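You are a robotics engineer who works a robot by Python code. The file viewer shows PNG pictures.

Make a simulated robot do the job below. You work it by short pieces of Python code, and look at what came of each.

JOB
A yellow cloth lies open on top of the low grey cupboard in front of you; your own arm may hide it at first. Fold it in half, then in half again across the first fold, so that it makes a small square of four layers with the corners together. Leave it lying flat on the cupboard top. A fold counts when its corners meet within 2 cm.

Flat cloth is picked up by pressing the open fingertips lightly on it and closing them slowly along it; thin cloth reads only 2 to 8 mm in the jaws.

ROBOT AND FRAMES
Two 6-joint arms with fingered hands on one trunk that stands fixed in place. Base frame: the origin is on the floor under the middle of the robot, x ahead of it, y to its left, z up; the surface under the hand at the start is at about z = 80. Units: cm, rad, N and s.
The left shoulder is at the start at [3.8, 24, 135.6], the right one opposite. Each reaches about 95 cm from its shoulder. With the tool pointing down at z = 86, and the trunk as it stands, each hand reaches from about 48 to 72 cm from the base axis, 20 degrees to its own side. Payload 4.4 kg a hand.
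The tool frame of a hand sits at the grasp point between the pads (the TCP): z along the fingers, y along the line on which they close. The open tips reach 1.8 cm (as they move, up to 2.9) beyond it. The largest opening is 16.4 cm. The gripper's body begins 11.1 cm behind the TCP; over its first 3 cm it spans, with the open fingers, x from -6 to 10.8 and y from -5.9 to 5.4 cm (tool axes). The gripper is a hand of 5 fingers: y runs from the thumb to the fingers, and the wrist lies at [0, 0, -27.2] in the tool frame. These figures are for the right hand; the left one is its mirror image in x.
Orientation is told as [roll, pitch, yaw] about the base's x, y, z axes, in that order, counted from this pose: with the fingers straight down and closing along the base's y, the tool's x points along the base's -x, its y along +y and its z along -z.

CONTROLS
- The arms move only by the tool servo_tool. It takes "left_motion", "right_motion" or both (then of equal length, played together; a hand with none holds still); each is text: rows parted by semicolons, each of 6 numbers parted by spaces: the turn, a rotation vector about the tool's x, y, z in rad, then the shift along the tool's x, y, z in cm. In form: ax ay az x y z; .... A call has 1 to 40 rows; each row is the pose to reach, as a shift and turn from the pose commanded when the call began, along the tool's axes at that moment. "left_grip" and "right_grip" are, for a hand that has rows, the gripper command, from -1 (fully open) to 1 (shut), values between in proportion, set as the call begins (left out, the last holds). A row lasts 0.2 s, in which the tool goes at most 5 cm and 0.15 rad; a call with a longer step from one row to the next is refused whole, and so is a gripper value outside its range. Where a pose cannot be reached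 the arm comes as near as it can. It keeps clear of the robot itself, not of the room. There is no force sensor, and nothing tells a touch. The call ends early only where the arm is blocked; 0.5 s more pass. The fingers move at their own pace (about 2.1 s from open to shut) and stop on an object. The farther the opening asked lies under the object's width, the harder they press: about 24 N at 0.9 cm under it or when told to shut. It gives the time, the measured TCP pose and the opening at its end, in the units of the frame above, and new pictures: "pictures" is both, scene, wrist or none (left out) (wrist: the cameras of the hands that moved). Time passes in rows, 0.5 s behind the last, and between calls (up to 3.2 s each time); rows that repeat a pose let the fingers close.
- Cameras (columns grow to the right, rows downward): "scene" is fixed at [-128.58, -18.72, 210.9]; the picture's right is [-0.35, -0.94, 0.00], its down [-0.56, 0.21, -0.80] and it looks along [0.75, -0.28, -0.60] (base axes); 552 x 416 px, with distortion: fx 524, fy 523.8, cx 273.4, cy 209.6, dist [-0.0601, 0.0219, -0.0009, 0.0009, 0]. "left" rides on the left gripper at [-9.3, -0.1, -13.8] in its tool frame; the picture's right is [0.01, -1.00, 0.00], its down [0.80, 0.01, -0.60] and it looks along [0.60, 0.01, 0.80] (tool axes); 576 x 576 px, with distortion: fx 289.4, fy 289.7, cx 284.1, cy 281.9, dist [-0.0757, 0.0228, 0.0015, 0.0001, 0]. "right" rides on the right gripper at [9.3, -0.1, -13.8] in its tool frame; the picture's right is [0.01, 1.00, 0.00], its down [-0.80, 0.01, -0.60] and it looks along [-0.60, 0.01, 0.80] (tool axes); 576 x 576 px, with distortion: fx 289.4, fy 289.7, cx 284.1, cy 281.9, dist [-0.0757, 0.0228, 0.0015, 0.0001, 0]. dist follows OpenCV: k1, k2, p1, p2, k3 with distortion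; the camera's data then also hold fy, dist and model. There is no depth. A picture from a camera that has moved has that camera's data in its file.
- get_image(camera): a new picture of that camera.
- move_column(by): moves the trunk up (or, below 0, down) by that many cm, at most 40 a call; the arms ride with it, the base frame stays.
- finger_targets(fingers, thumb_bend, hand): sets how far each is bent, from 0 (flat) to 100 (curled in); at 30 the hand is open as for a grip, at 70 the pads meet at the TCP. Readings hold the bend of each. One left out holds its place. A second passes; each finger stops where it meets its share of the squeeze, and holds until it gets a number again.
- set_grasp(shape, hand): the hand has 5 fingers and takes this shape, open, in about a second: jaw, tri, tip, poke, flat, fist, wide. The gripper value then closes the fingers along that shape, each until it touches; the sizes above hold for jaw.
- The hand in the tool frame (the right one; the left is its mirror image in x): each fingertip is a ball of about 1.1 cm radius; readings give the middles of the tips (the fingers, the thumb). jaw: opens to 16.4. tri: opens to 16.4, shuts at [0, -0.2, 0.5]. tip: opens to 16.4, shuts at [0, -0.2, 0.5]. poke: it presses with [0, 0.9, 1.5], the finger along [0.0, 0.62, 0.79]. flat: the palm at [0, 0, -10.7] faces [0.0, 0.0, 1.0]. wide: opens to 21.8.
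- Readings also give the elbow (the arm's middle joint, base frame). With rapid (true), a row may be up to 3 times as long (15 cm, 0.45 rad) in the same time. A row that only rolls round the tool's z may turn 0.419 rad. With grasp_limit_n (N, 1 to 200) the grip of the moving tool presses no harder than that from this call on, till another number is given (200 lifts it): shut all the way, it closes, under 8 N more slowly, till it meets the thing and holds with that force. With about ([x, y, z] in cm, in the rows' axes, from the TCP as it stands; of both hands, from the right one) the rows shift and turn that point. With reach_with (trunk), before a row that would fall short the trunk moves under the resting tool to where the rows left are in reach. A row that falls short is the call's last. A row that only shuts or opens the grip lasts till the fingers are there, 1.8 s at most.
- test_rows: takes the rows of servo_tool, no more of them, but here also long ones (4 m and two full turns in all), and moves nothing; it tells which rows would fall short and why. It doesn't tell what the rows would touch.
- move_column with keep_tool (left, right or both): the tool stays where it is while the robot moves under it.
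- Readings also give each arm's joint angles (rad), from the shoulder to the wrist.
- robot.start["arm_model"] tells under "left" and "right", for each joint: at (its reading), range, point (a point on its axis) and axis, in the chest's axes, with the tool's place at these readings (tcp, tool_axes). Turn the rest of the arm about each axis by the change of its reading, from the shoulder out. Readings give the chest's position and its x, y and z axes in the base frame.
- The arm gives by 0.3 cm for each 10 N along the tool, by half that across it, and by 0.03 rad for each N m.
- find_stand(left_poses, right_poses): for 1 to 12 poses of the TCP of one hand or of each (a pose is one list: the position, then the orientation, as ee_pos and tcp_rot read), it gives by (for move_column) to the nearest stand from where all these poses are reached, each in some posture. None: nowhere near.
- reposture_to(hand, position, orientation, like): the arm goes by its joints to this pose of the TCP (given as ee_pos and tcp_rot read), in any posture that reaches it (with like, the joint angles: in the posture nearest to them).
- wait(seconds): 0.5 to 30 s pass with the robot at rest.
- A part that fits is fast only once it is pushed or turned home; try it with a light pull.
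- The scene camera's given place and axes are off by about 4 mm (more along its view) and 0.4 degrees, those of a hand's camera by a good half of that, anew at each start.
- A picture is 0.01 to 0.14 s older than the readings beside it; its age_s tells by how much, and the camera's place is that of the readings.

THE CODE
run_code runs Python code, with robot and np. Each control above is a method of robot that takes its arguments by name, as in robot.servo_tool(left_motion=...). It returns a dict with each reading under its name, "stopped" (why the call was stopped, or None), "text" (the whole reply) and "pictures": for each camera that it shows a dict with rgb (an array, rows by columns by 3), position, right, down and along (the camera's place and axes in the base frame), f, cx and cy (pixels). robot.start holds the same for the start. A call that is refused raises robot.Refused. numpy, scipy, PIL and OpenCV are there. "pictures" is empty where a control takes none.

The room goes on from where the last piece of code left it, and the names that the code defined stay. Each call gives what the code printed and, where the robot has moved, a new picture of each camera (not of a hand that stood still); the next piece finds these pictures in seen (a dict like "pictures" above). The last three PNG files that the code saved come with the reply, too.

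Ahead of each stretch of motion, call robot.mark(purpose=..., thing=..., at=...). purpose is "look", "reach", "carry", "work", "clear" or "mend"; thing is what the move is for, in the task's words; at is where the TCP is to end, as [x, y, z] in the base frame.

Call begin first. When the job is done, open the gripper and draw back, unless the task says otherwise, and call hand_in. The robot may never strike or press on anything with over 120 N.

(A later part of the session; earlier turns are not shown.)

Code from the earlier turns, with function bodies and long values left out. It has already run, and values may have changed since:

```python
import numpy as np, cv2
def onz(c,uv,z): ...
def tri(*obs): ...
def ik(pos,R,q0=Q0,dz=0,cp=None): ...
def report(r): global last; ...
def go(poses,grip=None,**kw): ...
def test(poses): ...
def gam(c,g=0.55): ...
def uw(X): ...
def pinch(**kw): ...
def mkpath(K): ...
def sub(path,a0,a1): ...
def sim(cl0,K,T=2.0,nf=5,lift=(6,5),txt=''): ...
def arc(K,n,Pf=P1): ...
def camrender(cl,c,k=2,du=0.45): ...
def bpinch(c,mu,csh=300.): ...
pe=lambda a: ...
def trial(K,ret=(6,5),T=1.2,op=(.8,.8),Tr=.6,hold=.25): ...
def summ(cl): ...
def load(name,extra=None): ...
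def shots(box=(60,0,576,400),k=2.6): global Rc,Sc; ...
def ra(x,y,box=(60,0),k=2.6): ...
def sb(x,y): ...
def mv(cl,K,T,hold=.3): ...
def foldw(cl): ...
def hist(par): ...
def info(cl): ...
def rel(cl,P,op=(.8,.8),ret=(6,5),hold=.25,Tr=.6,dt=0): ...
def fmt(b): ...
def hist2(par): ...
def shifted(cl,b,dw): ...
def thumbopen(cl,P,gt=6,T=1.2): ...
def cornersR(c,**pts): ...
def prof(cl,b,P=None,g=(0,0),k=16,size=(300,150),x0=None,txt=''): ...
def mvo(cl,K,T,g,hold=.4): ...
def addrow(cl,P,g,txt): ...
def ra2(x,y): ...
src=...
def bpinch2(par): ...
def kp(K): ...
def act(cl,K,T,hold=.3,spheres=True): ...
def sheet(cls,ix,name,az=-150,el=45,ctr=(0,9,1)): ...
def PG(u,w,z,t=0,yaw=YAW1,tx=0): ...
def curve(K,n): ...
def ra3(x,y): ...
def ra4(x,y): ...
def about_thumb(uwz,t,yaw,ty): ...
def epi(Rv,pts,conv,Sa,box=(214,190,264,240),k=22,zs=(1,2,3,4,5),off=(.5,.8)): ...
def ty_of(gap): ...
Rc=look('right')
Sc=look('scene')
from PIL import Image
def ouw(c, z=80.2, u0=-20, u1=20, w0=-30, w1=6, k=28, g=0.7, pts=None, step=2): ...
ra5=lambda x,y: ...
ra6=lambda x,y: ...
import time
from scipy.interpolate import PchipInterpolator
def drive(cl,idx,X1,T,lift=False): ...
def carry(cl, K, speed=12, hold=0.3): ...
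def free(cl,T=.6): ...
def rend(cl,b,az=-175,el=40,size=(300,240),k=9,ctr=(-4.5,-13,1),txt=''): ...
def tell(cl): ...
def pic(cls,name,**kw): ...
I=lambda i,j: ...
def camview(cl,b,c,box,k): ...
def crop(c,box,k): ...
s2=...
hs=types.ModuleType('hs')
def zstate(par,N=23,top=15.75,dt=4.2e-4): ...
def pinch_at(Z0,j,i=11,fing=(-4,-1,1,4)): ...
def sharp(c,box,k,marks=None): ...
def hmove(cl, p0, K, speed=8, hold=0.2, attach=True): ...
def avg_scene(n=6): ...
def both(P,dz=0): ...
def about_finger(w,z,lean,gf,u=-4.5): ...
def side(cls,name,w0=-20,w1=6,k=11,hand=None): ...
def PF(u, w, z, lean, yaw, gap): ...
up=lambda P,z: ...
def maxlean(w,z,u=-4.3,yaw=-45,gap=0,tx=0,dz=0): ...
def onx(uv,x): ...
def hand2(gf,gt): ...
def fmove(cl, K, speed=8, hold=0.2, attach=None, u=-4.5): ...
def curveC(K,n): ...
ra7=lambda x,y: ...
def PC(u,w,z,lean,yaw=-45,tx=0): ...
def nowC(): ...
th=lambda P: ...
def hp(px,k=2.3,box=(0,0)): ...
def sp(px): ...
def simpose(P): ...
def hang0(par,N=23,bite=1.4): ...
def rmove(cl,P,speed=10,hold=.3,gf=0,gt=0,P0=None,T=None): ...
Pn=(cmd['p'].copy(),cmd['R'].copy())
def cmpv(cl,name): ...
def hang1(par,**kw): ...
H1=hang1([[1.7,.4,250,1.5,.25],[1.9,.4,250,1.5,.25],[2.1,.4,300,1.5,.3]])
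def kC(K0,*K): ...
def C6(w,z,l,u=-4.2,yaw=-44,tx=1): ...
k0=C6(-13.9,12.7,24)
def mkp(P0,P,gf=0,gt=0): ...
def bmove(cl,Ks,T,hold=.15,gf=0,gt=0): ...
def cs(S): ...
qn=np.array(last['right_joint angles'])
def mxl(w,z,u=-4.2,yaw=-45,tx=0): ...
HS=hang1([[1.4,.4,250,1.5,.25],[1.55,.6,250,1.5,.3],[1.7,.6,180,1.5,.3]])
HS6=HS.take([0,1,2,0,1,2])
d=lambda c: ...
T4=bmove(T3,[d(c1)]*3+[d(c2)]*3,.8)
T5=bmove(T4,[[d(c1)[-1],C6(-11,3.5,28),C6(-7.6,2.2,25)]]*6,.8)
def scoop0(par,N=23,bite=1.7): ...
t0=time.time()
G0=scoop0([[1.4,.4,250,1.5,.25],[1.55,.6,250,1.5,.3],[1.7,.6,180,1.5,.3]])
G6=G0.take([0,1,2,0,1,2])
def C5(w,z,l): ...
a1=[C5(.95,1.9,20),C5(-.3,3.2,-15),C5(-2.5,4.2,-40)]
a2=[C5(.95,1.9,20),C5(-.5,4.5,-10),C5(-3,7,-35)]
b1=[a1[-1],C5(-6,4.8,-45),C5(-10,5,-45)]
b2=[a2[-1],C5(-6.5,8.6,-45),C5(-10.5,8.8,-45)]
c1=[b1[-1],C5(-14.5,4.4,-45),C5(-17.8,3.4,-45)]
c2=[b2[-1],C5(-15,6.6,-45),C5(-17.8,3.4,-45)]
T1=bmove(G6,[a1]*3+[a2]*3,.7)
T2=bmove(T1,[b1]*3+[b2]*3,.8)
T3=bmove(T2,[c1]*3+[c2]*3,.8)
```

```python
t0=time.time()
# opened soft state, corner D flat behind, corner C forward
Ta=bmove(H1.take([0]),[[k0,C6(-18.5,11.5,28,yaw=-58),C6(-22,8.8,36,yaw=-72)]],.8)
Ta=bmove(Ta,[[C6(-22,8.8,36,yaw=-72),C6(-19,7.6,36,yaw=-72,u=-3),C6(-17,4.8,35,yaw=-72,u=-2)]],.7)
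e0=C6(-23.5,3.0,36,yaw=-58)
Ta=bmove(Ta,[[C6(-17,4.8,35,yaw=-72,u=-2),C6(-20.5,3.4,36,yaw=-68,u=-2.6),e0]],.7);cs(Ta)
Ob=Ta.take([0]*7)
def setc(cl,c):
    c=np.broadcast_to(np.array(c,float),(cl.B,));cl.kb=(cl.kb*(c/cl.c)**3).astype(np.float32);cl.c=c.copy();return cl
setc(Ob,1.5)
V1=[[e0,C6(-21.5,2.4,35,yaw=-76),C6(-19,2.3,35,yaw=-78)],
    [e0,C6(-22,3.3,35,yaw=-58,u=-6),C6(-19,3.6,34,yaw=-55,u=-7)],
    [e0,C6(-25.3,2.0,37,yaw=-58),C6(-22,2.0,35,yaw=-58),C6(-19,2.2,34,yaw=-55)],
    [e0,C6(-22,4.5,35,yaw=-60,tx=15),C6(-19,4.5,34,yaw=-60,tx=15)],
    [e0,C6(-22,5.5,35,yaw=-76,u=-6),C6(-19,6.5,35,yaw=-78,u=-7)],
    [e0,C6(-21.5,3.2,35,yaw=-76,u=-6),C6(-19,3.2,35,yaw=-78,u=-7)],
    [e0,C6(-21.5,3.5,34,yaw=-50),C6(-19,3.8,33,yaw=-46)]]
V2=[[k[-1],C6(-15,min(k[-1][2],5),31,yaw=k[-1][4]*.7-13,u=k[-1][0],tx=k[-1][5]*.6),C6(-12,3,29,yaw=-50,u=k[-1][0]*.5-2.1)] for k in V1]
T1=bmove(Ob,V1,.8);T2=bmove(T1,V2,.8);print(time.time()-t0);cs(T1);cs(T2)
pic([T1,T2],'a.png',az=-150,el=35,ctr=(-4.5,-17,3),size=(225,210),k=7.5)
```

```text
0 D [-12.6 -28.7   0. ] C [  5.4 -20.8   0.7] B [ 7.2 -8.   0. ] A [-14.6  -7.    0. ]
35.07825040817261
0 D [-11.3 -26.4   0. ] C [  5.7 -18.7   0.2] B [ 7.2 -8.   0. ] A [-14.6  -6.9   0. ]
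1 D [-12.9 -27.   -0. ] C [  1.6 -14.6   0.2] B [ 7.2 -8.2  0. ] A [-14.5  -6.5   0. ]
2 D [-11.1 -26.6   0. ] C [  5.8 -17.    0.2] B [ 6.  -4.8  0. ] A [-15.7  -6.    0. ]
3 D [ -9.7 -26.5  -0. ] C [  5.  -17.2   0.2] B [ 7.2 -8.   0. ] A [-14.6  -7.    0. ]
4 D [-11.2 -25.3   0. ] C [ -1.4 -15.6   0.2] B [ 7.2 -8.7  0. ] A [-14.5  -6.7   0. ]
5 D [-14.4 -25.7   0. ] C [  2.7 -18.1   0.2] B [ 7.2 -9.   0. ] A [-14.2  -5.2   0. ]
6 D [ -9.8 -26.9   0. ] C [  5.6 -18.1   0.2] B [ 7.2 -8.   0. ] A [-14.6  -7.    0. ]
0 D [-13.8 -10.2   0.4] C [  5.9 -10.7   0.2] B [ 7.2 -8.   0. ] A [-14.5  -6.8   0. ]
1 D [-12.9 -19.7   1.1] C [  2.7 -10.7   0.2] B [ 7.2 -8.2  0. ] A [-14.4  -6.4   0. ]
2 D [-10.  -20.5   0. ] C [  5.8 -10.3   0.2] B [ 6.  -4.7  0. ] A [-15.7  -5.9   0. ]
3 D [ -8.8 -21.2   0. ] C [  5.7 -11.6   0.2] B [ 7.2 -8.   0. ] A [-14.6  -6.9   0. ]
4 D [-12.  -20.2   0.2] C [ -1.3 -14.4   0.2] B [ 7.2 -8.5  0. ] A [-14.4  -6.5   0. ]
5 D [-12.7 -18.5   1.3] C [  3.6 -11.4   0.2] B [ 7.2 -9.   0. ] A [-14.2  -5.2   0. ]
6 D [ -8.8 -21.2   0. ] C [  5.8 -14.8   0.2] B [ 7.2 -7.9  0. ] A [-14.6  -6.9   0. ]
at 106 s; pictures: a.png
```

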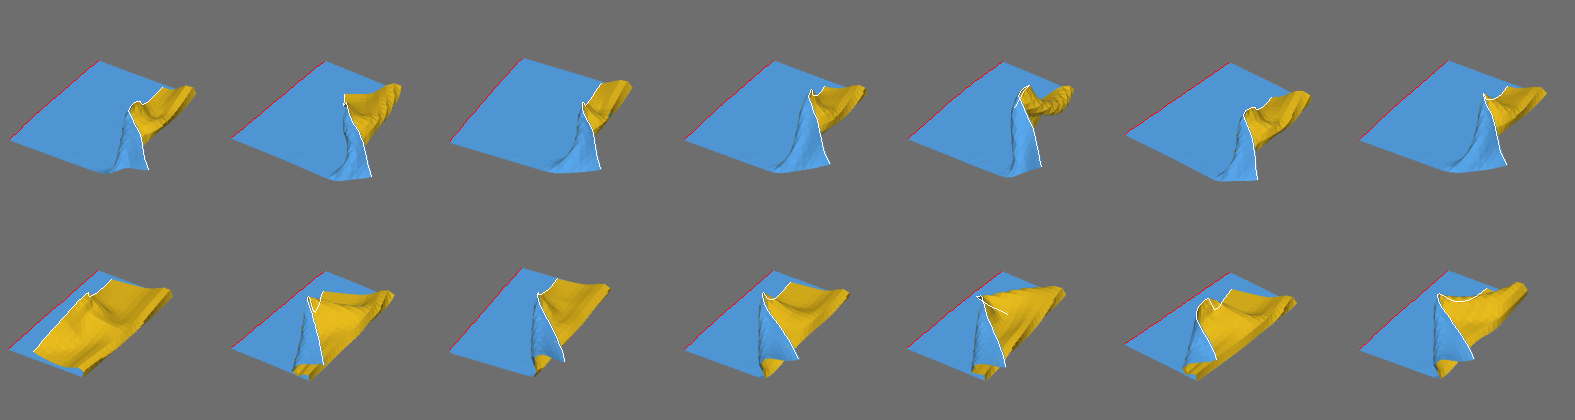

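```python
kA=C6(-21.3,9.2,36,yaw=-70)
P=curveC([k0,C6(-18.2,11.5,28,yaw=-57),kA],11)
test(P)
robot.mark(purpose='mend',thing='yellow cloth',at=np.round(P[-1][0],1).tolist())
r=go(P)
shots((0,0,576,420),2.3)
```

```text
every row is in reach
right fingertips at the last pose, as now bent (base frame): [[27.8, -66.9, 88.9], [28.8, -69.6, 88.9], [29.7, -72.3, 88.9], [30.7, -75.0, 88.9], [27.4, -71.6, 90.2]]
t 110.8 stopped None pos [ 28.98 -71.12  89.69] err [ 0.07 -0.08 -0.23] rot err [-0.13 -0.25 -0.24] gap 3.31 bend [71.0, 70.0]
 tips [[4.28, 0.86, 0.46], [1.39, 0.87, 0.34], [-1.39, 0.78, 0.38], [-4.23, 0.86, 0.36], [-0.01, -1.48, 0.45]] q [0.284, 0.946, 0.0, 1.033, -2.644, 1.988, 2.37]
 tips world [[27.93, -66.94, 88.87], [28.98, -69.63, 88.92], [29.83, -72.28, 88.91], [30.86, -74.93, 88.84], [27.61, -71.63, 90.19]]
at 111 s; pictures: scene, right, a.png, b.png
```

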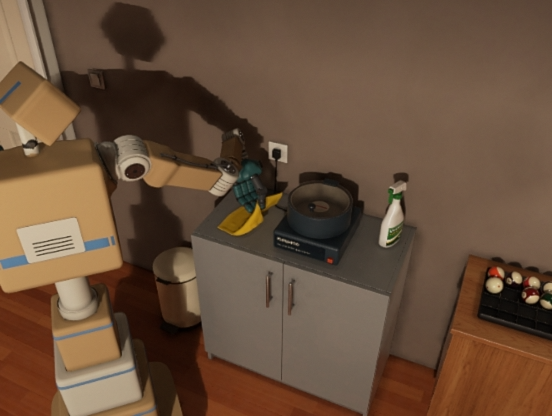

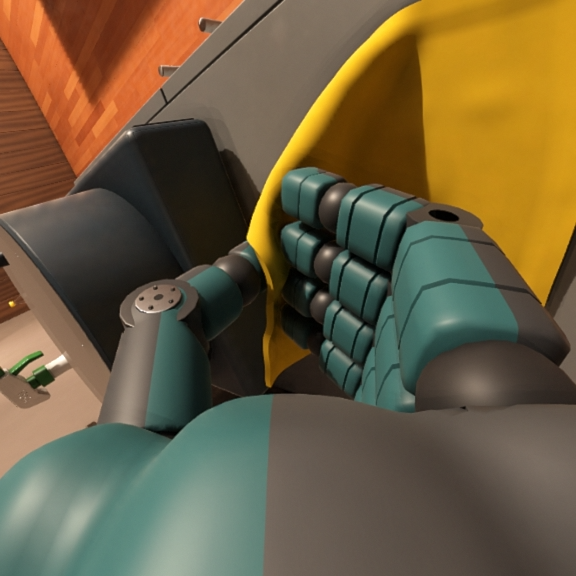

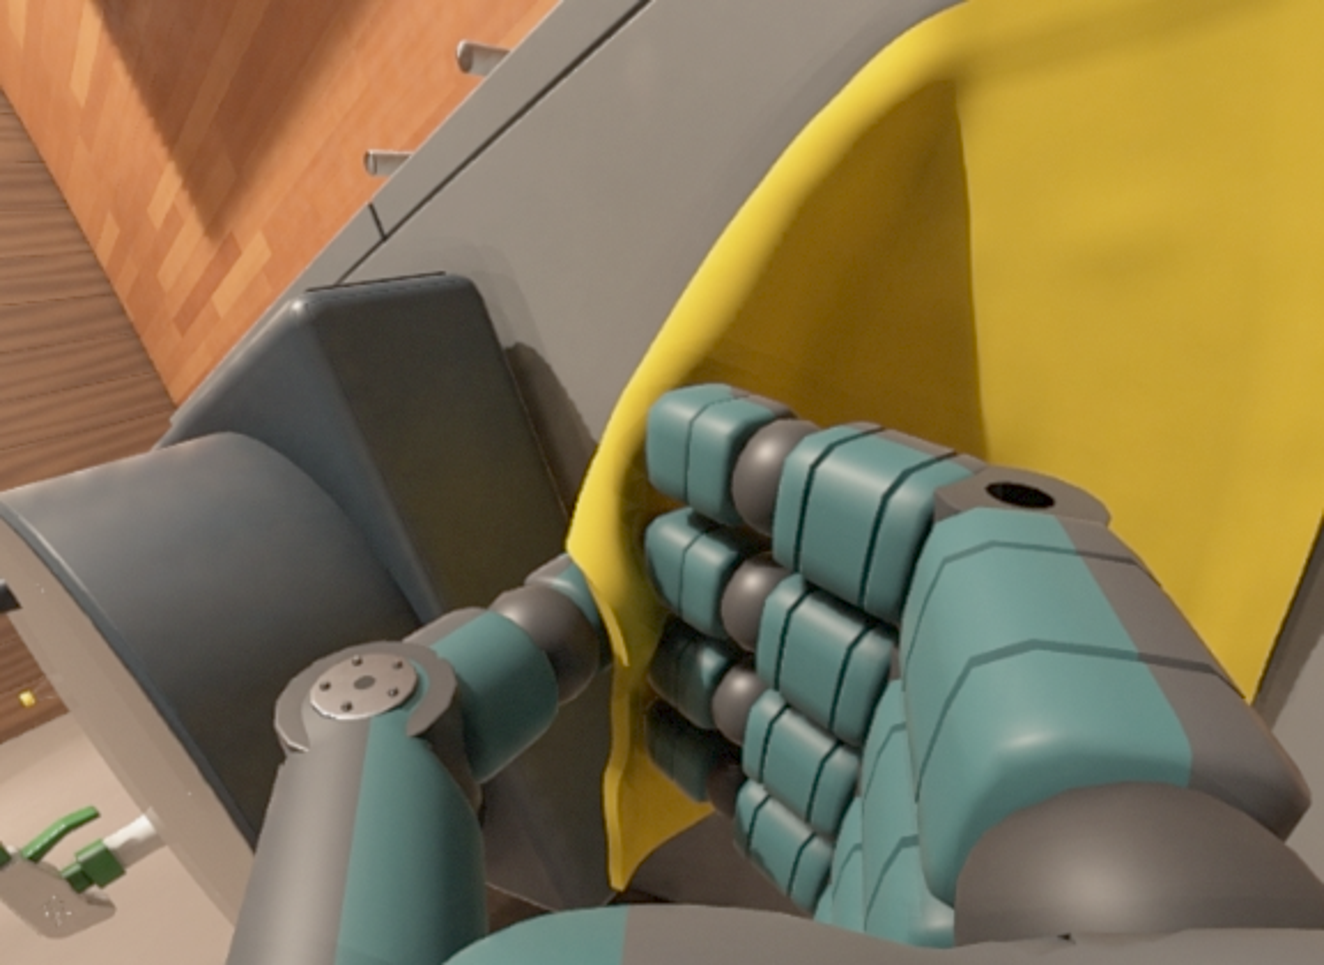

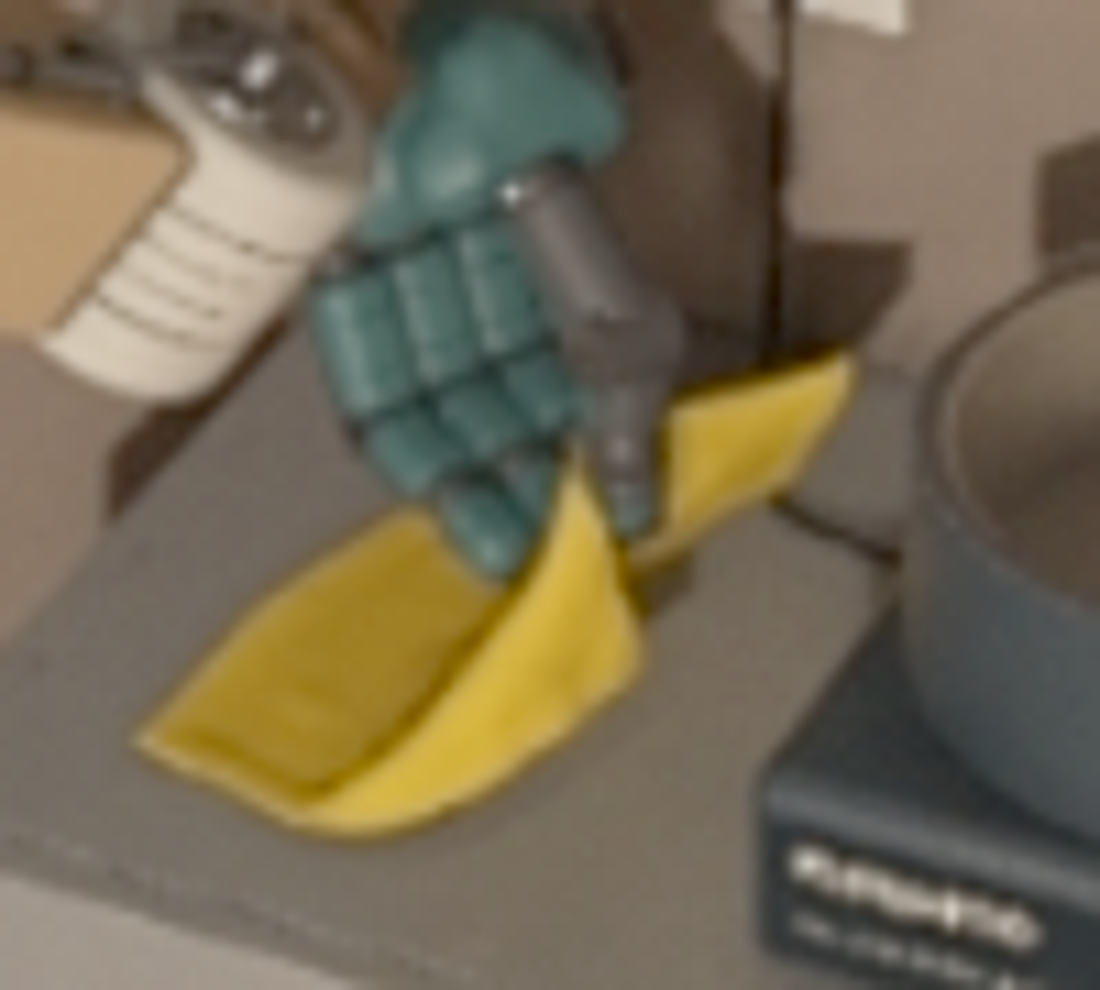

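```python
X,e=tri((Rc,hp((620,890))),(Sc,sp((852,356))));print('C',np.round(uw(X),2),e)
for px in [(640,672),(138,742),(330,838),(265,600),(405,512)]:
    print('S',px,[np.round(uw(onz(Sc,sp(px),80+z))[:2],2).tolist() for z in (.2,.6,1.5)])
for px in [(1253,700),(1323,520),(965,0)]:
    print(px,[np.round(uw(onz(Rc,hp(px),80+z))[:2],2).tolist() for z in (.3,.6,1.5)])
Image.fromarray(sharp(Sc,(210,180,290,245),14)).save('b.png')
HH=HS.take([0,1,2]);TT=bmove(HH,[[k0,C6(-18.2,11.5,28,yaw=-57),kA]]*3,.9);cs(TT)
def cmps(cl,name,box=(210,180,290,245),k=5):
    b=[np.array(Image.fromarray(gam(Sc,.8)).crop(box).resize(((box[2]-box[0])*k,(box[3]-box[1])*k),Image.LANCZOS))]+[camview(cl,b,Sc,np.array(box)-[.5,.8,.5,.8],k) for b in range(cl.B)]
    b=[cv2.resize(x,b[0].shape[1::-1]) for x in b];Image.fromarray(np.hstack(b)).save(name)
cmps(TT,'a.png')
```

```text
C [  5.69 -27.13  10.67] [0.25, 0.25]
S (640, 672) [[-2.0, -22.14], [-2.47, -22.37], [-3.5, -22.88]]
S (138, 742) [[-13.33, -7.33], [-13.76, -7.6], [-14.72, -8.21]]
S (330, 838) [[-15.26, -16.25], [-15.68, -16.5], [-16.63, -17.05]]
S (265, 600) [[-3.89, -7.45], [-4.34, -7.72], [-5.37, -8.33]]
S (405, 512) [[3.25, -9.67], [2.77, -9.93], [1.7, -10.52]]
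(1253, 700) [[3.35, -10.09], [3.17, -10.09], [2.62, -10.11]]
(1323, 520) [[-1.72, -8.74], [-1.83, -8.77], [-2.16, -8.85]]
(965, 0) [[-15.28, -14.64], [-15.19, -14.58], [-14.93, -14.4]]
0 D [ -5.5 -24.2   0.7] C [  6.  -20.4   7. ] B [ 7.2 -7.9  0. ] A [-14.7  -7.1   0. ]
1 D [ -5.9 -24.8   0.9] C [  0.4 -17.7   2.5] B [ 7.1 -7.6  0. ] A [-14.7  -7.1   0. ]
2 D [ -5.9 -24.7   0.7] C [ -0.6 -26.2   1.4] B [ 7.1 -7.5  0. ] A [-14.7  -7.2   0. ]
at 111 s; pictures: b.png, a.png
```

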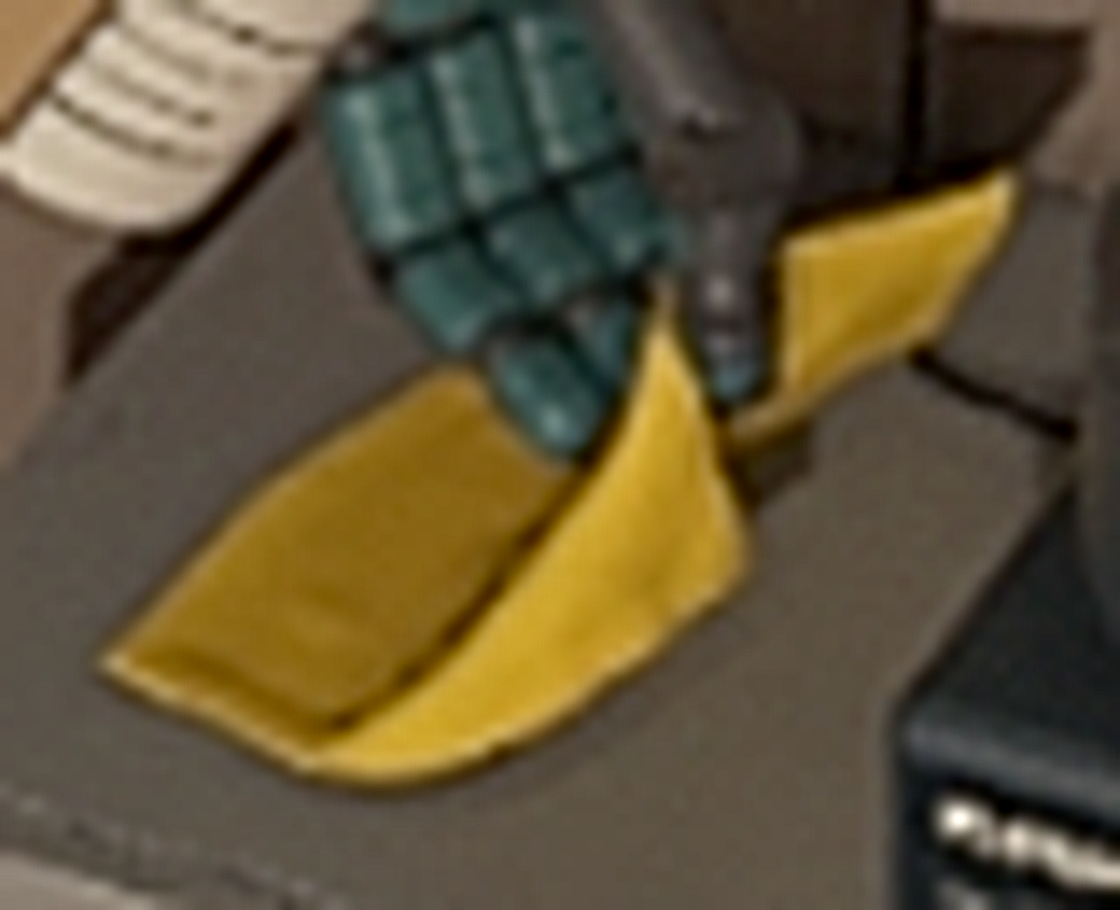

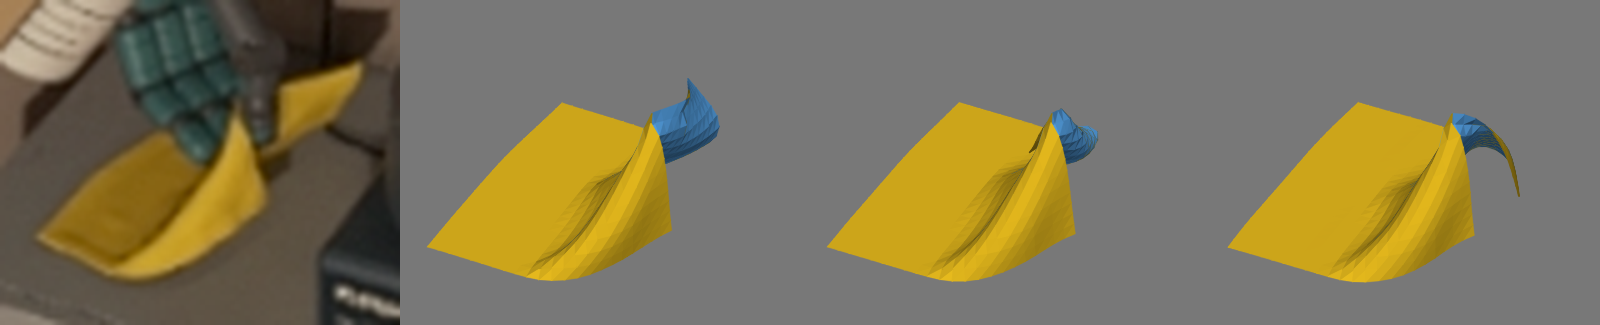

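```python
S_=s2 if len(s2)>len(src) else src
print(S_[:2600])
```

```text
import numpy as np, scipy.sparse as sp
from scipy.spatial.transform import Rotation as Rot
from csim import hand,HR
G=981.;F=np.float32
class BC:
    def __init__(s,c,mu,csh=300.,N=19,L=21.7,cs=900.,damp=2.,dt=5e-4):
        s.c,s.mu,s.csh=[np.array(a,F) for a in np.broadcast_arrays(np.atleast_1d(c),mu,csh)];B=s.B=len(s.c)
        s.N=N;h=s.h=L/(N-1);g=np.linspace(-L/2,L/2,N)
        s.x0=np.stack([*np.meshgrid(g,g,indexing='ij'),np.zeros((N,N))],-1).reshape(-1,3)
        s.x=np.repeat(s.x0[:,:,None],B,2).astype(F);s.v=np.zeros_like(s.x);s.damp=damp;s.dt=dt;I=np.arange(N*N).reshape(N,N)
        E=[(I[:-1].ravel(),I[1:].ravel(),0),(I[:,:-1].ravel(),I[:,1:].ravel(),0),(I[:-1,:-1].ravel(),I[1:,1:].ravel(),1),(I[1:,:-1].ravel(),I[:-1,1:].ravel(),1)]
        a=np.concatenate([e[0] for e in E]);b=np.concatenate([e[1] for e in E]);ty=np.concatenate([np.full(len(e[0]),e[2]) for e in E])
        s.k=(np.where(ty[:,None]==0,cs,s.csh[None])**2/h**2).astype(F)
        n=len(a);s.D=sp.csr_matrix((np.r_[np.ones(n),-np.ones(n)],(np.r_[np.arange(n),np.arange(n)],np.r_[b,a])),shape=(n,N*N),dtype=F);s.Dt=s.D.T.tocsr()
        s.l0=np.linalg.norm(s.D@s.x0,axis=1)[:,None].astype(F)
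        d2=sp.diags([1.,-2,1],[0,1,2],shape=(N-2,N));d1=sp.diags([-1.,1],[0,1],shape=(N-1,N));Id=sp.eye(N)
        A=sp.kron(d2,Id);Bm=sp.kron(Id,d2);C=sp.kron(d1,d1)
        s.A2=sp.vstack([A,Bm,C*2**.5]).tocsr().astype(F);s.A2t=s.A2.T.tocsr();s.n2=2*A.shape[0];s.J=None;s.it=0;s.th=.25;s.self=True;s.T=np.r_[np.stack([I[:-1,:-1],I[1:,:-1],I[1:,1:]],-1).reshape(-1,3),np.stack([I[:-1,:-1],I[1:,1:],I[:-1,1:]],-1).reshape(-1,3)];s.c0=s.x0[s.T].mean(1);s.kb=(G*s.c**3/h**4).astype(F)
        s.mcc=s.mu.copy();s.nl=np.ones_like(s.mu);s.ai=None;s.kf=None;s.kp=None;s.nr=None;s.edge=None;s.cand=None;s.muf=1.0
    def take(s,ix):
        import copy;o=copy.copy(s);ix=np.array(ix)
        for n in ('c','mu','csh','kb','x','v','k','mcc','nl'): setattr(o,n,np.ascontiguousarray(getattr(s,n)[...,ix]))
        if s.ai is not None: o.al=s.al[...,ix].copy()
        if s.kf is not None: o.kf=s.kf[ix].copy();o.kp=None if s.kp is None else s.kp[...,ix].copy();o.nr=None
        o.B=len(ix);o.it=0;o.J=None;return o
    def attach(s,idx,p,R):  # p (B,3) R (B,3,3)
        s.ai=np.array(idx);s.al=np.einsum('nib,bij->njb',s.x[s.ai]-p.T[None],R)
    def step(s,pins=None,sph=None):
        dt=s.dt;n=len(s.x);B=s.B
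        e=(s.D@(s.x+F(1.5e-4)*s.v).reshape(n,-1)).reshape(-1,3,B);l=np.sqrt(e[:,0]**2+e[:,1]**2+e[:,2]**2)
        e*=(s.k*(1-s.l0/l))[:,None]
        q=(s.A2@(s.x+F(6e-4)*s.v).reshape(n,-1)).reshape(-1,3,B);w=q[:s
at 111 s; pictures: none, as the robot has not moved
```

```python
def mk(par,N,cs_=1300.):
    # par: c,mu,csh(other diagonal),mcc,kf,cd(main diagonal)
    par=np.array(par,float);cl=hs.BC(par[:,0],par[:,1],par[:,2],N=N,dt=5e-4,cs=cs_);cl.mcc=par[:,3].astype(np.float32);cl.nl=np.ones(len(par),np.float32);cl.kf=par[:,4].astype(np.float32)
    n0=2*N*(N-1);n1=(N-1)**2;cl.k[n0:n0+n1]=(par[:,5]**2/cl.h**2)[None];return cl
def hang2(par,N=15,bite=1.6):
    cl=mk(par,N);p,R=simpose(Pn);c=p+R@np.array([0,-.35,.42]);zt=R[:,2]
    pts=np.array([[-7.1,0],[-10,0],[-13.2,0],[-14.8,.5],[-15.5,2.2],[-15.7,7],(c+1.2*zt)[1:],c[1:],(c-3*zt)[1:]])
    d=np.r_[0,np.cumsum(np.linalg.norm(np.diff(pts,axis=0),axis=1))]
    sv=(cl.x0[:,1]+21.7/2)*d[-2]/(21.7-bite)
    X=np.c_[cl.x0[:,0]-4.0,np.interp(sv,d,pts[:,0]),np.interp(sv,d,pts[:,1])]
    cl.x=np.repeat(X[:,:,None],cl.B,2).astype(np.float32);m=N//2
    cl.attach([m*N+N-2,m*N+N-1],np.tile(p,(cl.B,1)),np.tile(R,(cl.B,1,1)));cl.P=Pn
    Dn=N-1;X0=cl.x[Dn].copy();path=PchipInterpolator([0,.35,.7,1],np.array([X0[:,0],[-12.5,-21,11],[-6,-21.5,5.5],[-2.5,-18,4.2]]))
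    ai=cl.ai;Xp=cl.x[ai].copy();n=int(.5/cl.dt);Cn=N*N-1;XC=cl.x[Cn].copy()
    for k in range(n):
        a=(k+1)/n;a=a*a*(3-2*a);Xd=np.repeat(path(a)[None,:,None],cl.B,2);Xc=(XC*(1-a)+a*np.array([6.0,-12.2,13.])[:,None])[None]
        cl.step(pins=(np.r_[ai,Dn,Cn],np.concatenate([Xp,Xd,Xc]).astype(np.float32)))
    cl.v*=0
    return rmove(cl,[Pn],T=.2,hold=.5)
t0=time.time()
par=[[1.0,.4,0,1.5,.15,1300],[1.3,.4,0,1.5,.15,1300],[1.6,.4,0,1.5,.15,1300],[1.3,.4,0,1.5,.4,1300],[1.3,.4,100,1.5,.15,1300],[1.3,.4,700,1.5,.15,700]]
J0=hang2(par);cs(J0);J1=bmove(J0,[[k0,C6(-18.2,11.5,28,yaw=-57),kA]]*J0.B,1.5,.4);cs(J1);print(time.time()-t0)
cmps(J1,'a.png',k=3)
```

```text
0 D [ -1.5 -16.    4. ] C [  4.1 -10.8   9.6] B [ 6.9 -7.1  0. ] A [-14.8  -7.2   0. ]
1 D [ -2.  -16.5   3.9] C [  5.2 -12.6   9.7] B [ 6.9 -7.2  0. ] A [-14.8  -7.1   0. ]
2 D [ -2.9 -16.1   3.6] C [  6.3 -11.7  12.4] B [ 6.9 -7.1  0. ] A [-14.8  -7.1   0. ]
3 D [ -2.1 -16.7   3.9] C [  6.  -13.8  10.6] B [ 6.9 -7.3  0. ] A [-14.8  -6.9   0. ]
4 D [ -2.2 -16.2   3.8] C [  5.6 -10.   12.1] B [ 6.9 -7.1  0. ] A [-14.8  -7.1   0. ]
5 D [ -5.8 -21.8   7.8] C [ 3.7 -8.  11.6] B [ 6.9 -7.1  0. ] A [-14.8  -7.2   0. ]
0 D [ -3.4 -22.5   0.2] C [  3.9 -22.3   4.7] B [  7.2 -11.    0. ] A [-14.3  -7.6   0. ]
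1 D [ -3.7 -22.8   0.1] C [  3.5 -25.6   5.9] B [ 7.  -9.3  0. ] A [-14.6  -7.1   0. ]
2 D [ -5.1 -22.5   0. ] C [  5.8 -19.9   7.6] B [ 6.9 -8.5  0. ] A [-14.8  -6.7   0. ]
3 D [ -4.  -22.9   0.1] C [  5.4 -19.8   7.1] B [ 7.  -9.1  0. ] A [-14.6  -6.9   0. ]
4 D [ -4.  -22.9   0.1] C [  5.7 -19.1   7.4] B [ 7.1 -9.1  0. ] A [-14.6  -7.    0. ]
5 D [ -7.3 -25.    3.3] C [  5.1 -19.    6.8] B [ 7.1 -8.9  0. ] A [-14.6  -6.9   0. ]
16.390284776687622
at 111 s; pictures: a.png
```

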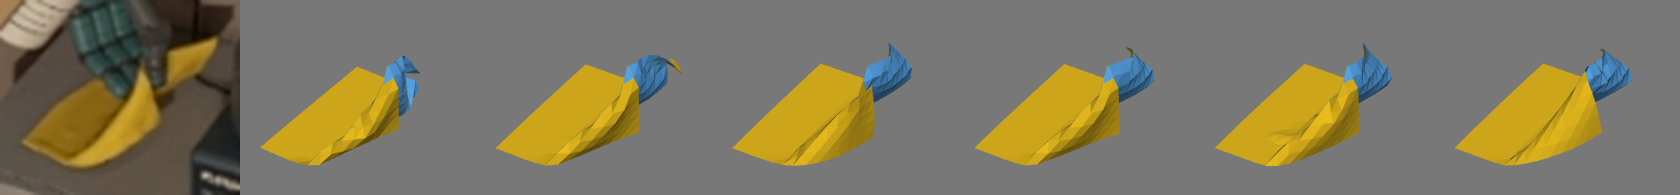

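```python
def nudge(cl,nodes,targets,T=.3):
    cl=cl.take(range(cl.B));ai=cl.ai if cl.ai is not None else np.zeros(0,int);Xp=cl.x[ai].copy();X0=cl.x[nodes].copy();X1=np.array(targets,np.float32)[:,:,None];n=int(T/cl.dt)
    for k in range(n):
        a=(k+1)/n;a=a*a*(3-2*a);cl.step(pins=(np.r_[ai,nodes],np.concatenate([Xp,X0*(1-a)+X1*a]).astype(np.float32)))
    cl.v*=0;return cl
t0=time.time();N=15
J2=nudge(J1.take([1,2,4]),[N*N-1,N*(N-1),0,N-1],[[5.5,-26.8,10.],[6.6,-10.6,0],[-14.2,-7.5,0],[-2.6,-22.2,.1]]);J2=bmove(J2,[[kA,kA]]*3,.1,.4);cs(J2)
def chain(cl,Ks,Ts):
    out=[]
    for i,T in enumerate(Ts):
        cl=bmove(cl,[k[i] for k in Ks],T);out.append(cl)
    return out
Y=lambda w,z,u=-4.2,l=35,yaw=-74,tx=1:(u,w,z,l,yaw,tx)
def seq(start,*segs):
    out=[];c=start
    for s_ in segs: out.append([c]+list(s_));c=s_[-1]
    return out
Q=[seq(kA,[Y(-18,7.6,-3),Y(-15,4.2,-1)],[Y(-19,2.6,-1.5),Y(-23.5,2.6,-3.5)],[Y(-20,2.3,yaw=-78),Y(-16,2.3,yaw=-78)],[Y(-12,2.6,l=30,yaw=-62),Y(-9.4,2.2,l=27,yaw=-52)]),
   seq(kA,[Y(-18,7.6,-4),Y(-14,3.5,-4)],[Y(-18,2.4,-4.2),Y(-23.5,2.4)],[Y(-20,2.3,yaw=-78),Y(-16,2.3,yaw=-78)],[Y(-12,2.6,l=30,yaw=-62),Y(-9.4,2.2,l=27,yaw=-52)]),
   seq(kA,[Y(-20,7.6),Y(-19,5)],[Y(-18.5,3),Y(-18,2.3)],[Y(-17,2.3,yaw=-78),Y(-15,2.3,yaw=-78)],[Y(-12,2.6,l=30,yaw=-62),Y(-9.4,2.2,l=27,yaw=-52)])]
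res=chain(J2.take([0,1,0,1,0,1]),[Q[0]]*2+[Q[1]]*2+[Q[2]]*2,[.8,.8,.7,.7]);print(time.time()-t0)
for T in res: cs(T)
pic(res,'a.png',az=-150,el=35,ctr=(-4.5,-17,3),size=(260,210),k=8)
```

```text
0 D [ -3.8 -23.8   0.4] C [  3.3 -21.4   4.8] B [  7.1 -11.    0. ] A [-14.3  -7.7   0. ]
1 D [ -3.8 -23.5   0.2] C [  6.4 -24.    8.8] B [  7.3 -10.6   0. ] A [-14.2  -7.8   0. ]
2 D [ -4.1 -22.9   0.1] C [  3.7 -21.    5.4] B [  7.2 -10.9   0. ] A [-14.3  -7.6   0. ]
24.261438846588135
0 D [ -3.4 -23.2   0. ] C [  4.6 -17.6   0.2] B [  7.1 -11.    0. ] A [-14.4  -7.7   0. ]
1 D [ -3.6 -23.4   0. ] C [  5.6 -18.2   0.2] B [  7.3 -10.6   0. ] A [-14.2  -7.8   0. ]
2 D [ -4.2 -23.    0. ] C [  3.1 -18.6   0.2] B [  7.1 -11.    0. ] A [-14.3  -7.6   0. ]
3 D [ -4.5 -23.    0. ] C [  4.  -16.8   0.2] B [  7.3 -10.8   0. ] A [-14.3  -7.7   0. ]
4 D [ -3.6 -23.2   0. ] C [  2.2 -21.    0.2] B [  7.1 -11.1   0. ] A [-14.3  -7.6   0. ]
5 D [ -4.1 -24.   -0. ] C [  3.2 -20.3   0.3] B [  7.2 -10.9   0. ] A [-14.3  -7.7   0. ]
0 D [ -7.4 -27.6   0. ] C [  1.2 -24.5   0.2] B [  7.1 -12.5   0. ] A [-14.4  -8.8   0. ]
1 D [ -8.1 -27.    0. ] C [  5.1 -25.    2.2] B [  7.2 -14.5   0. ] A [-13.9  -9.2   0. ]
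2 D [ -3.4 -24.9   0. ] C [  3.  -23.1   1.7] B [  7.5 -14.5   0. ] A [-13.7  -9.7   0. ]
3 D [ -5.6 -30.2   0.3] C [  2.3 -22.6   0.2] B [  6.3 -15.5   0. ] A [-15.3 -13.2   0. ]
4 D [ -3.6 -23.2   0. ] C [  3.9 -20.3   0.2] B [  7.1 -11.2   0. ] A [-14.4  -7.6   0. ]
5 D [ -4.1 -23.9  -0. ] C [  5.7 -19.9   0.2] B [  7.1 -11.1   0. ] A [-14.4  -7.7   0. ]
0 D [ -7.  -25.3   0. ] C [ -0.8 -22.    0.2] B [  6.9 -12.5   0. ] A [-14.1  -7.    0. ]
1 D [ -4.9 -25.1   0. ] C [  5.7 -17.8   0.2] B [  7.1 -14.5   0. ] A [-13.9  -8.9   0. ]
2 D [ -3.8 -24.8  -0. ] C [  3.6 -21.    0.2] B [  7.5 -14.4   0. ] A [-13.6  -9.1   0. ]
3 D [ -3.8 -25.    0.5] C [  5.6 -16.5   0.2] B [  6.4 -15.2   0. ] A [-15.  -12.2   0. ]
4 D [ -4.2 -23.2   0.3] C [  3.7 -19.6   0.2] B [  7.1 -11.    0. ] A [-14.2  -6.9   0. ]
5 D [ -4.8 -23.8   0.3] C [  5.8 -16.8   0.2] B [  7.1 -11.1   0. ] A [-14.3  -7.1   0. ]
0 D [ -3.2 -19.2   0.3] C [ -1.4 -16.    0.2] B [  6.8 -10.7   0. ] A [-14.4  -5.9   0. ]
1 D [ -2.8 -19.    1.1] C [  6.5 -10.5   0.3] B [  6.2 -10.4   0. ] A [-15.4  -7.9   0. ]
2 D [ -2.  -18.9   1.6] C [  3.4 -15.1   0.2] B [  7.3 -11.6   0. ] A [-14.   -7.3   0. ]
3 D [ -2.8 -18.9   0.5] C [ 6.5 -9.7  0.4] B [ 6.6 -9.8  0. ] A [-15.1  -7.6   0. ]
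4 D [ -2.7 -18.6   0.5] C [  3.6 -14.    0.2] B [ 6.5 -8.5  0. ] A [-15.1  -6.1   0. ]
5 D [ -2.6 -18.9   0.4] C [ 6.5 -9.8  0.5] B [ 6.6 -9.2  0. ] A [-14.9  -6.4   0. ]
at 111 s; pictures: a.png
```

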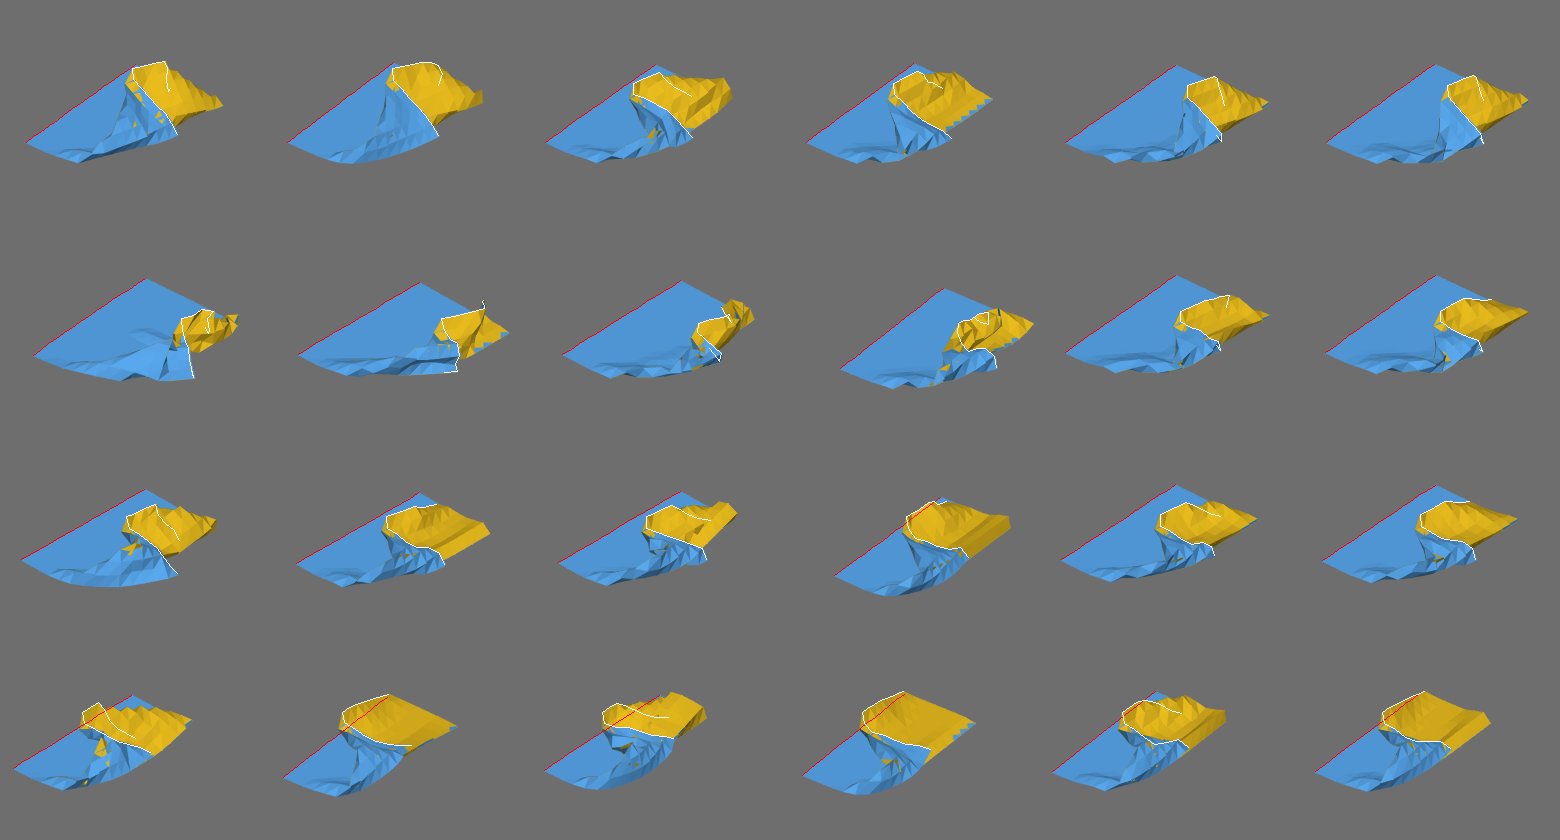

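```python
t0=time.time()
Z=lambda w,z,u,l,yaw=-54,tx=1:(u,w,z,l,yaw,tx)
Q=[seq(kA,[Z(-19,9.4,-4.8,35,-62),Z(-16,9,-4.6,32)],[Z(-12,6.3,-4.1,30),Z(-9.4,2.3,-3.7,27)]),
   seq(kA,[Z(-19,9.4,-3,35,-62),Z(-16,8.8,-1.8,32)],[Z(-12,6,-1.6,30),Z(-9.4,2.3,-3.2,27)]),
   seq(kA,[Z(-18.5,10.4,-4.8,34,-62),Z(-14.5,10.4,-4.4,30)],[Z(-10,7,-3.8,28),Z(-7,2.3,-3.4,26)])]
res=chain(J2.take([0,1,0,1,0,1]),[Q[0]]*2+[Q[1]]*2+[Q[2]]*2,[.8,.9]);
L0=res[-1].take(range(6));L0.ai=None;L0=free(L0,.5);res.append(L0)
for T in res: cs(T)
def rot90(cl,sg=1):
    cl=cl.take(range(cl.B));x=cl.x.copy();cl.x[:,0]=sg*x[:,1];cl.x[:,1]=-sg*x[:,0];cl.v*=0;return cl
def pressdrag(cl,sel,D,T,hold=.3):
    # sel(x)->mask (n,B) of pinned nodes; D: list of displacements (3,)
    cl=cl.take(range(cl.B));m=sel(cl.x) if callable(sel) else sel;i,b=np.nonzero(m);X0=cl.x[i,:,b].copy();n=int(T/cl.dt);D=np.array(D,np.float32)
    for k in range(n+int(hold/cl.dt)):
        a=min(1,(k+1)/n);a=a*a*(3-2*a);xo=cl.x[i,:,b].copy();cl.step();X=X0+D*a;cl.v[i,:,b]=(X-xo)/cl.dt;cl.x[i,:,b]=X
    return cl,m
L1=rot90(L0);L1.edge=20.
L2,m=pressdrag(L1,lambda x:(abs(x[:,1]+1.5)<.9)&(abs(x[:,0]+14.3)<4.5),[0,18,0],1.2,.6)
L3,m=pressdrag(L2,m,[0,-18,0],1.2,.2);L3.edge=None;L3=free(L3,.3);L3=rot90(L3,-1);cs(L3);print(time.time()-t0)
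L2v=rot90(L2,-1);L2v.x[:,0]+=12;L2v.x[:,2]+=5
pic(res+[L2v,L3],'a.png',az=-160,el=35,ctr=(-4.5,-15,3),size=(260,200),k=8)
```

```text
0 D [ -2.6 -20.4   1. ] C [  0.7 -14.6   3.8] B [  7.1 -11.1   0. ] A [-14.3  -7.6   0. ]
1 D [ -3.1 -20.5   0.9] C [  1.5 -14.4   4. ] B [  7.3 -10.8   0. ] A [-14.2  -7.6   0. ]
2 D [ -2.1 -20.9   0.5] C [  4.4 -14.5   3.4] B [  7.1 -11.    0. ] A [-14.4  -7.8   0. ]
3 D [ -2.6 -20.9   0.5] C [  5.  -14.4   3.6] B [  7.3 -10.6   0. ] A [-14.2  -7.8   0. ]
4 D [ -2.3 -19.1   2.5] C [  0.1 -13.1   5.5] B [  7.1 -11.    0. ] A [-14.3  -7.7   0. ]
5 D [ -2.4 -18.9   2.3] C [  0.6 -12.5   5.8] B [  7.3 -10.8   0. ] A [-14.1  -7.6   0. ]
0 D [ -2.3 -19.    1.2] C [  3.2 -10.9   0.2] B [  7.1 -11.    0. ] A [-14.4  -7.5   0. ]
1 D [ -2.7 -19.3   0.4] C [  3.4 -10.9   0.2] B [  7.4 -10.6   0. ] A [-14.  -7.   0.]
2 D [ -2.  -18.7   1.6] C [  3.7 -12.3   0.2] B [  6.9 -10.7   0. ] A [-14.6  -8.1   0. ]
3 D [ -1.9 -19.2   0.8] C [  7.4 -10.2   0.2] B [  7.3 -10.2   0. ] A [-14.3  -7.8   0. ]
4 D [ -2.2 -16.6   0.5] C [ 4.4 -7.9  0. ] B [  7.1 -10.9   0. ] A [-14.4  -7.6   0. ]
5 D [ -1.8 -16.5   0.5] C [ 7.  -7.5  0.2] B [  7.4 -10.7   0. ] A [-14.2  -7.7   0. ]
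0 D [ -2.3 -19.5   0.5] C [  4.2 -11.    0.2] B [  7.1 -11.    0. ] A [-14.4  -7.5   0. ]
1 D [ -2.6 -19.5   0.3] C [  4.1 -10.6   0.2] B [  7.4 -10.6   0. ] A [-14.  -7.   0.]
2 D [ -2.  -18.9   1.6] C [  5.2 -11.    0.2] B [  7.  -10.7   0. ] A [-14.6  -8.    0. ]
3 D [ -2.  -19.6   0.3] C [  7.5 -10.3   0.1] B [  7.3 -10.2   0. ] A [-14.3  -7.8   0. ]
4 D [ -2.2 -16.8   0.5] C [ 5.8 -7.8  0. ] B [  7.1 -10.9   0. ] A [-14.4  -7.6   0. ]
5 D [ -1.9 -16.6   0.5] C [ 7.7 -7.6  0. ] B [  7.3 -10.7   0. ] A [-14.2  -7.7   0. ]
0 D [ -5.  -21.7  -0. ] C [  7.4 -11.3   0. ] B [  7.1 -11.   -0. ] A [-14.2  -7.2   0. ]
1 D [ -5.5 -21.3   0. ] C [  7.4 -10.6   0.2] B [  7.4 -10.6   0. ] A [-14.  -7.   0.]
2 D [ -7.1 -19.3   1.5] C [  8.6 -11.8  -0. ] B [  6.9 -10.8  -0. ] A [-14.8  -8.3  -0. ]
3 D [ -3.5 -21.5  -0. ] C [  7.5 -10.3   0.1] B [  7.3 -10.2   0. ] A [-14.3  -7.8  -0. ]
4 D [ -7.7 -14.9   0.5] C [ 7.6 -7.9 -0. ] B [  7.1 -10.9   0. ] A [-14.4  -7.6  -0. ]
5 D [-13.9  -4.7  -0. ] C [ 7.7 -7.6  0. ] B [  7.2 -10.6   0. ] A [-14.3  -7.8  -0. ]
44.707432985305786
at 111 s; pictures: a.png
```

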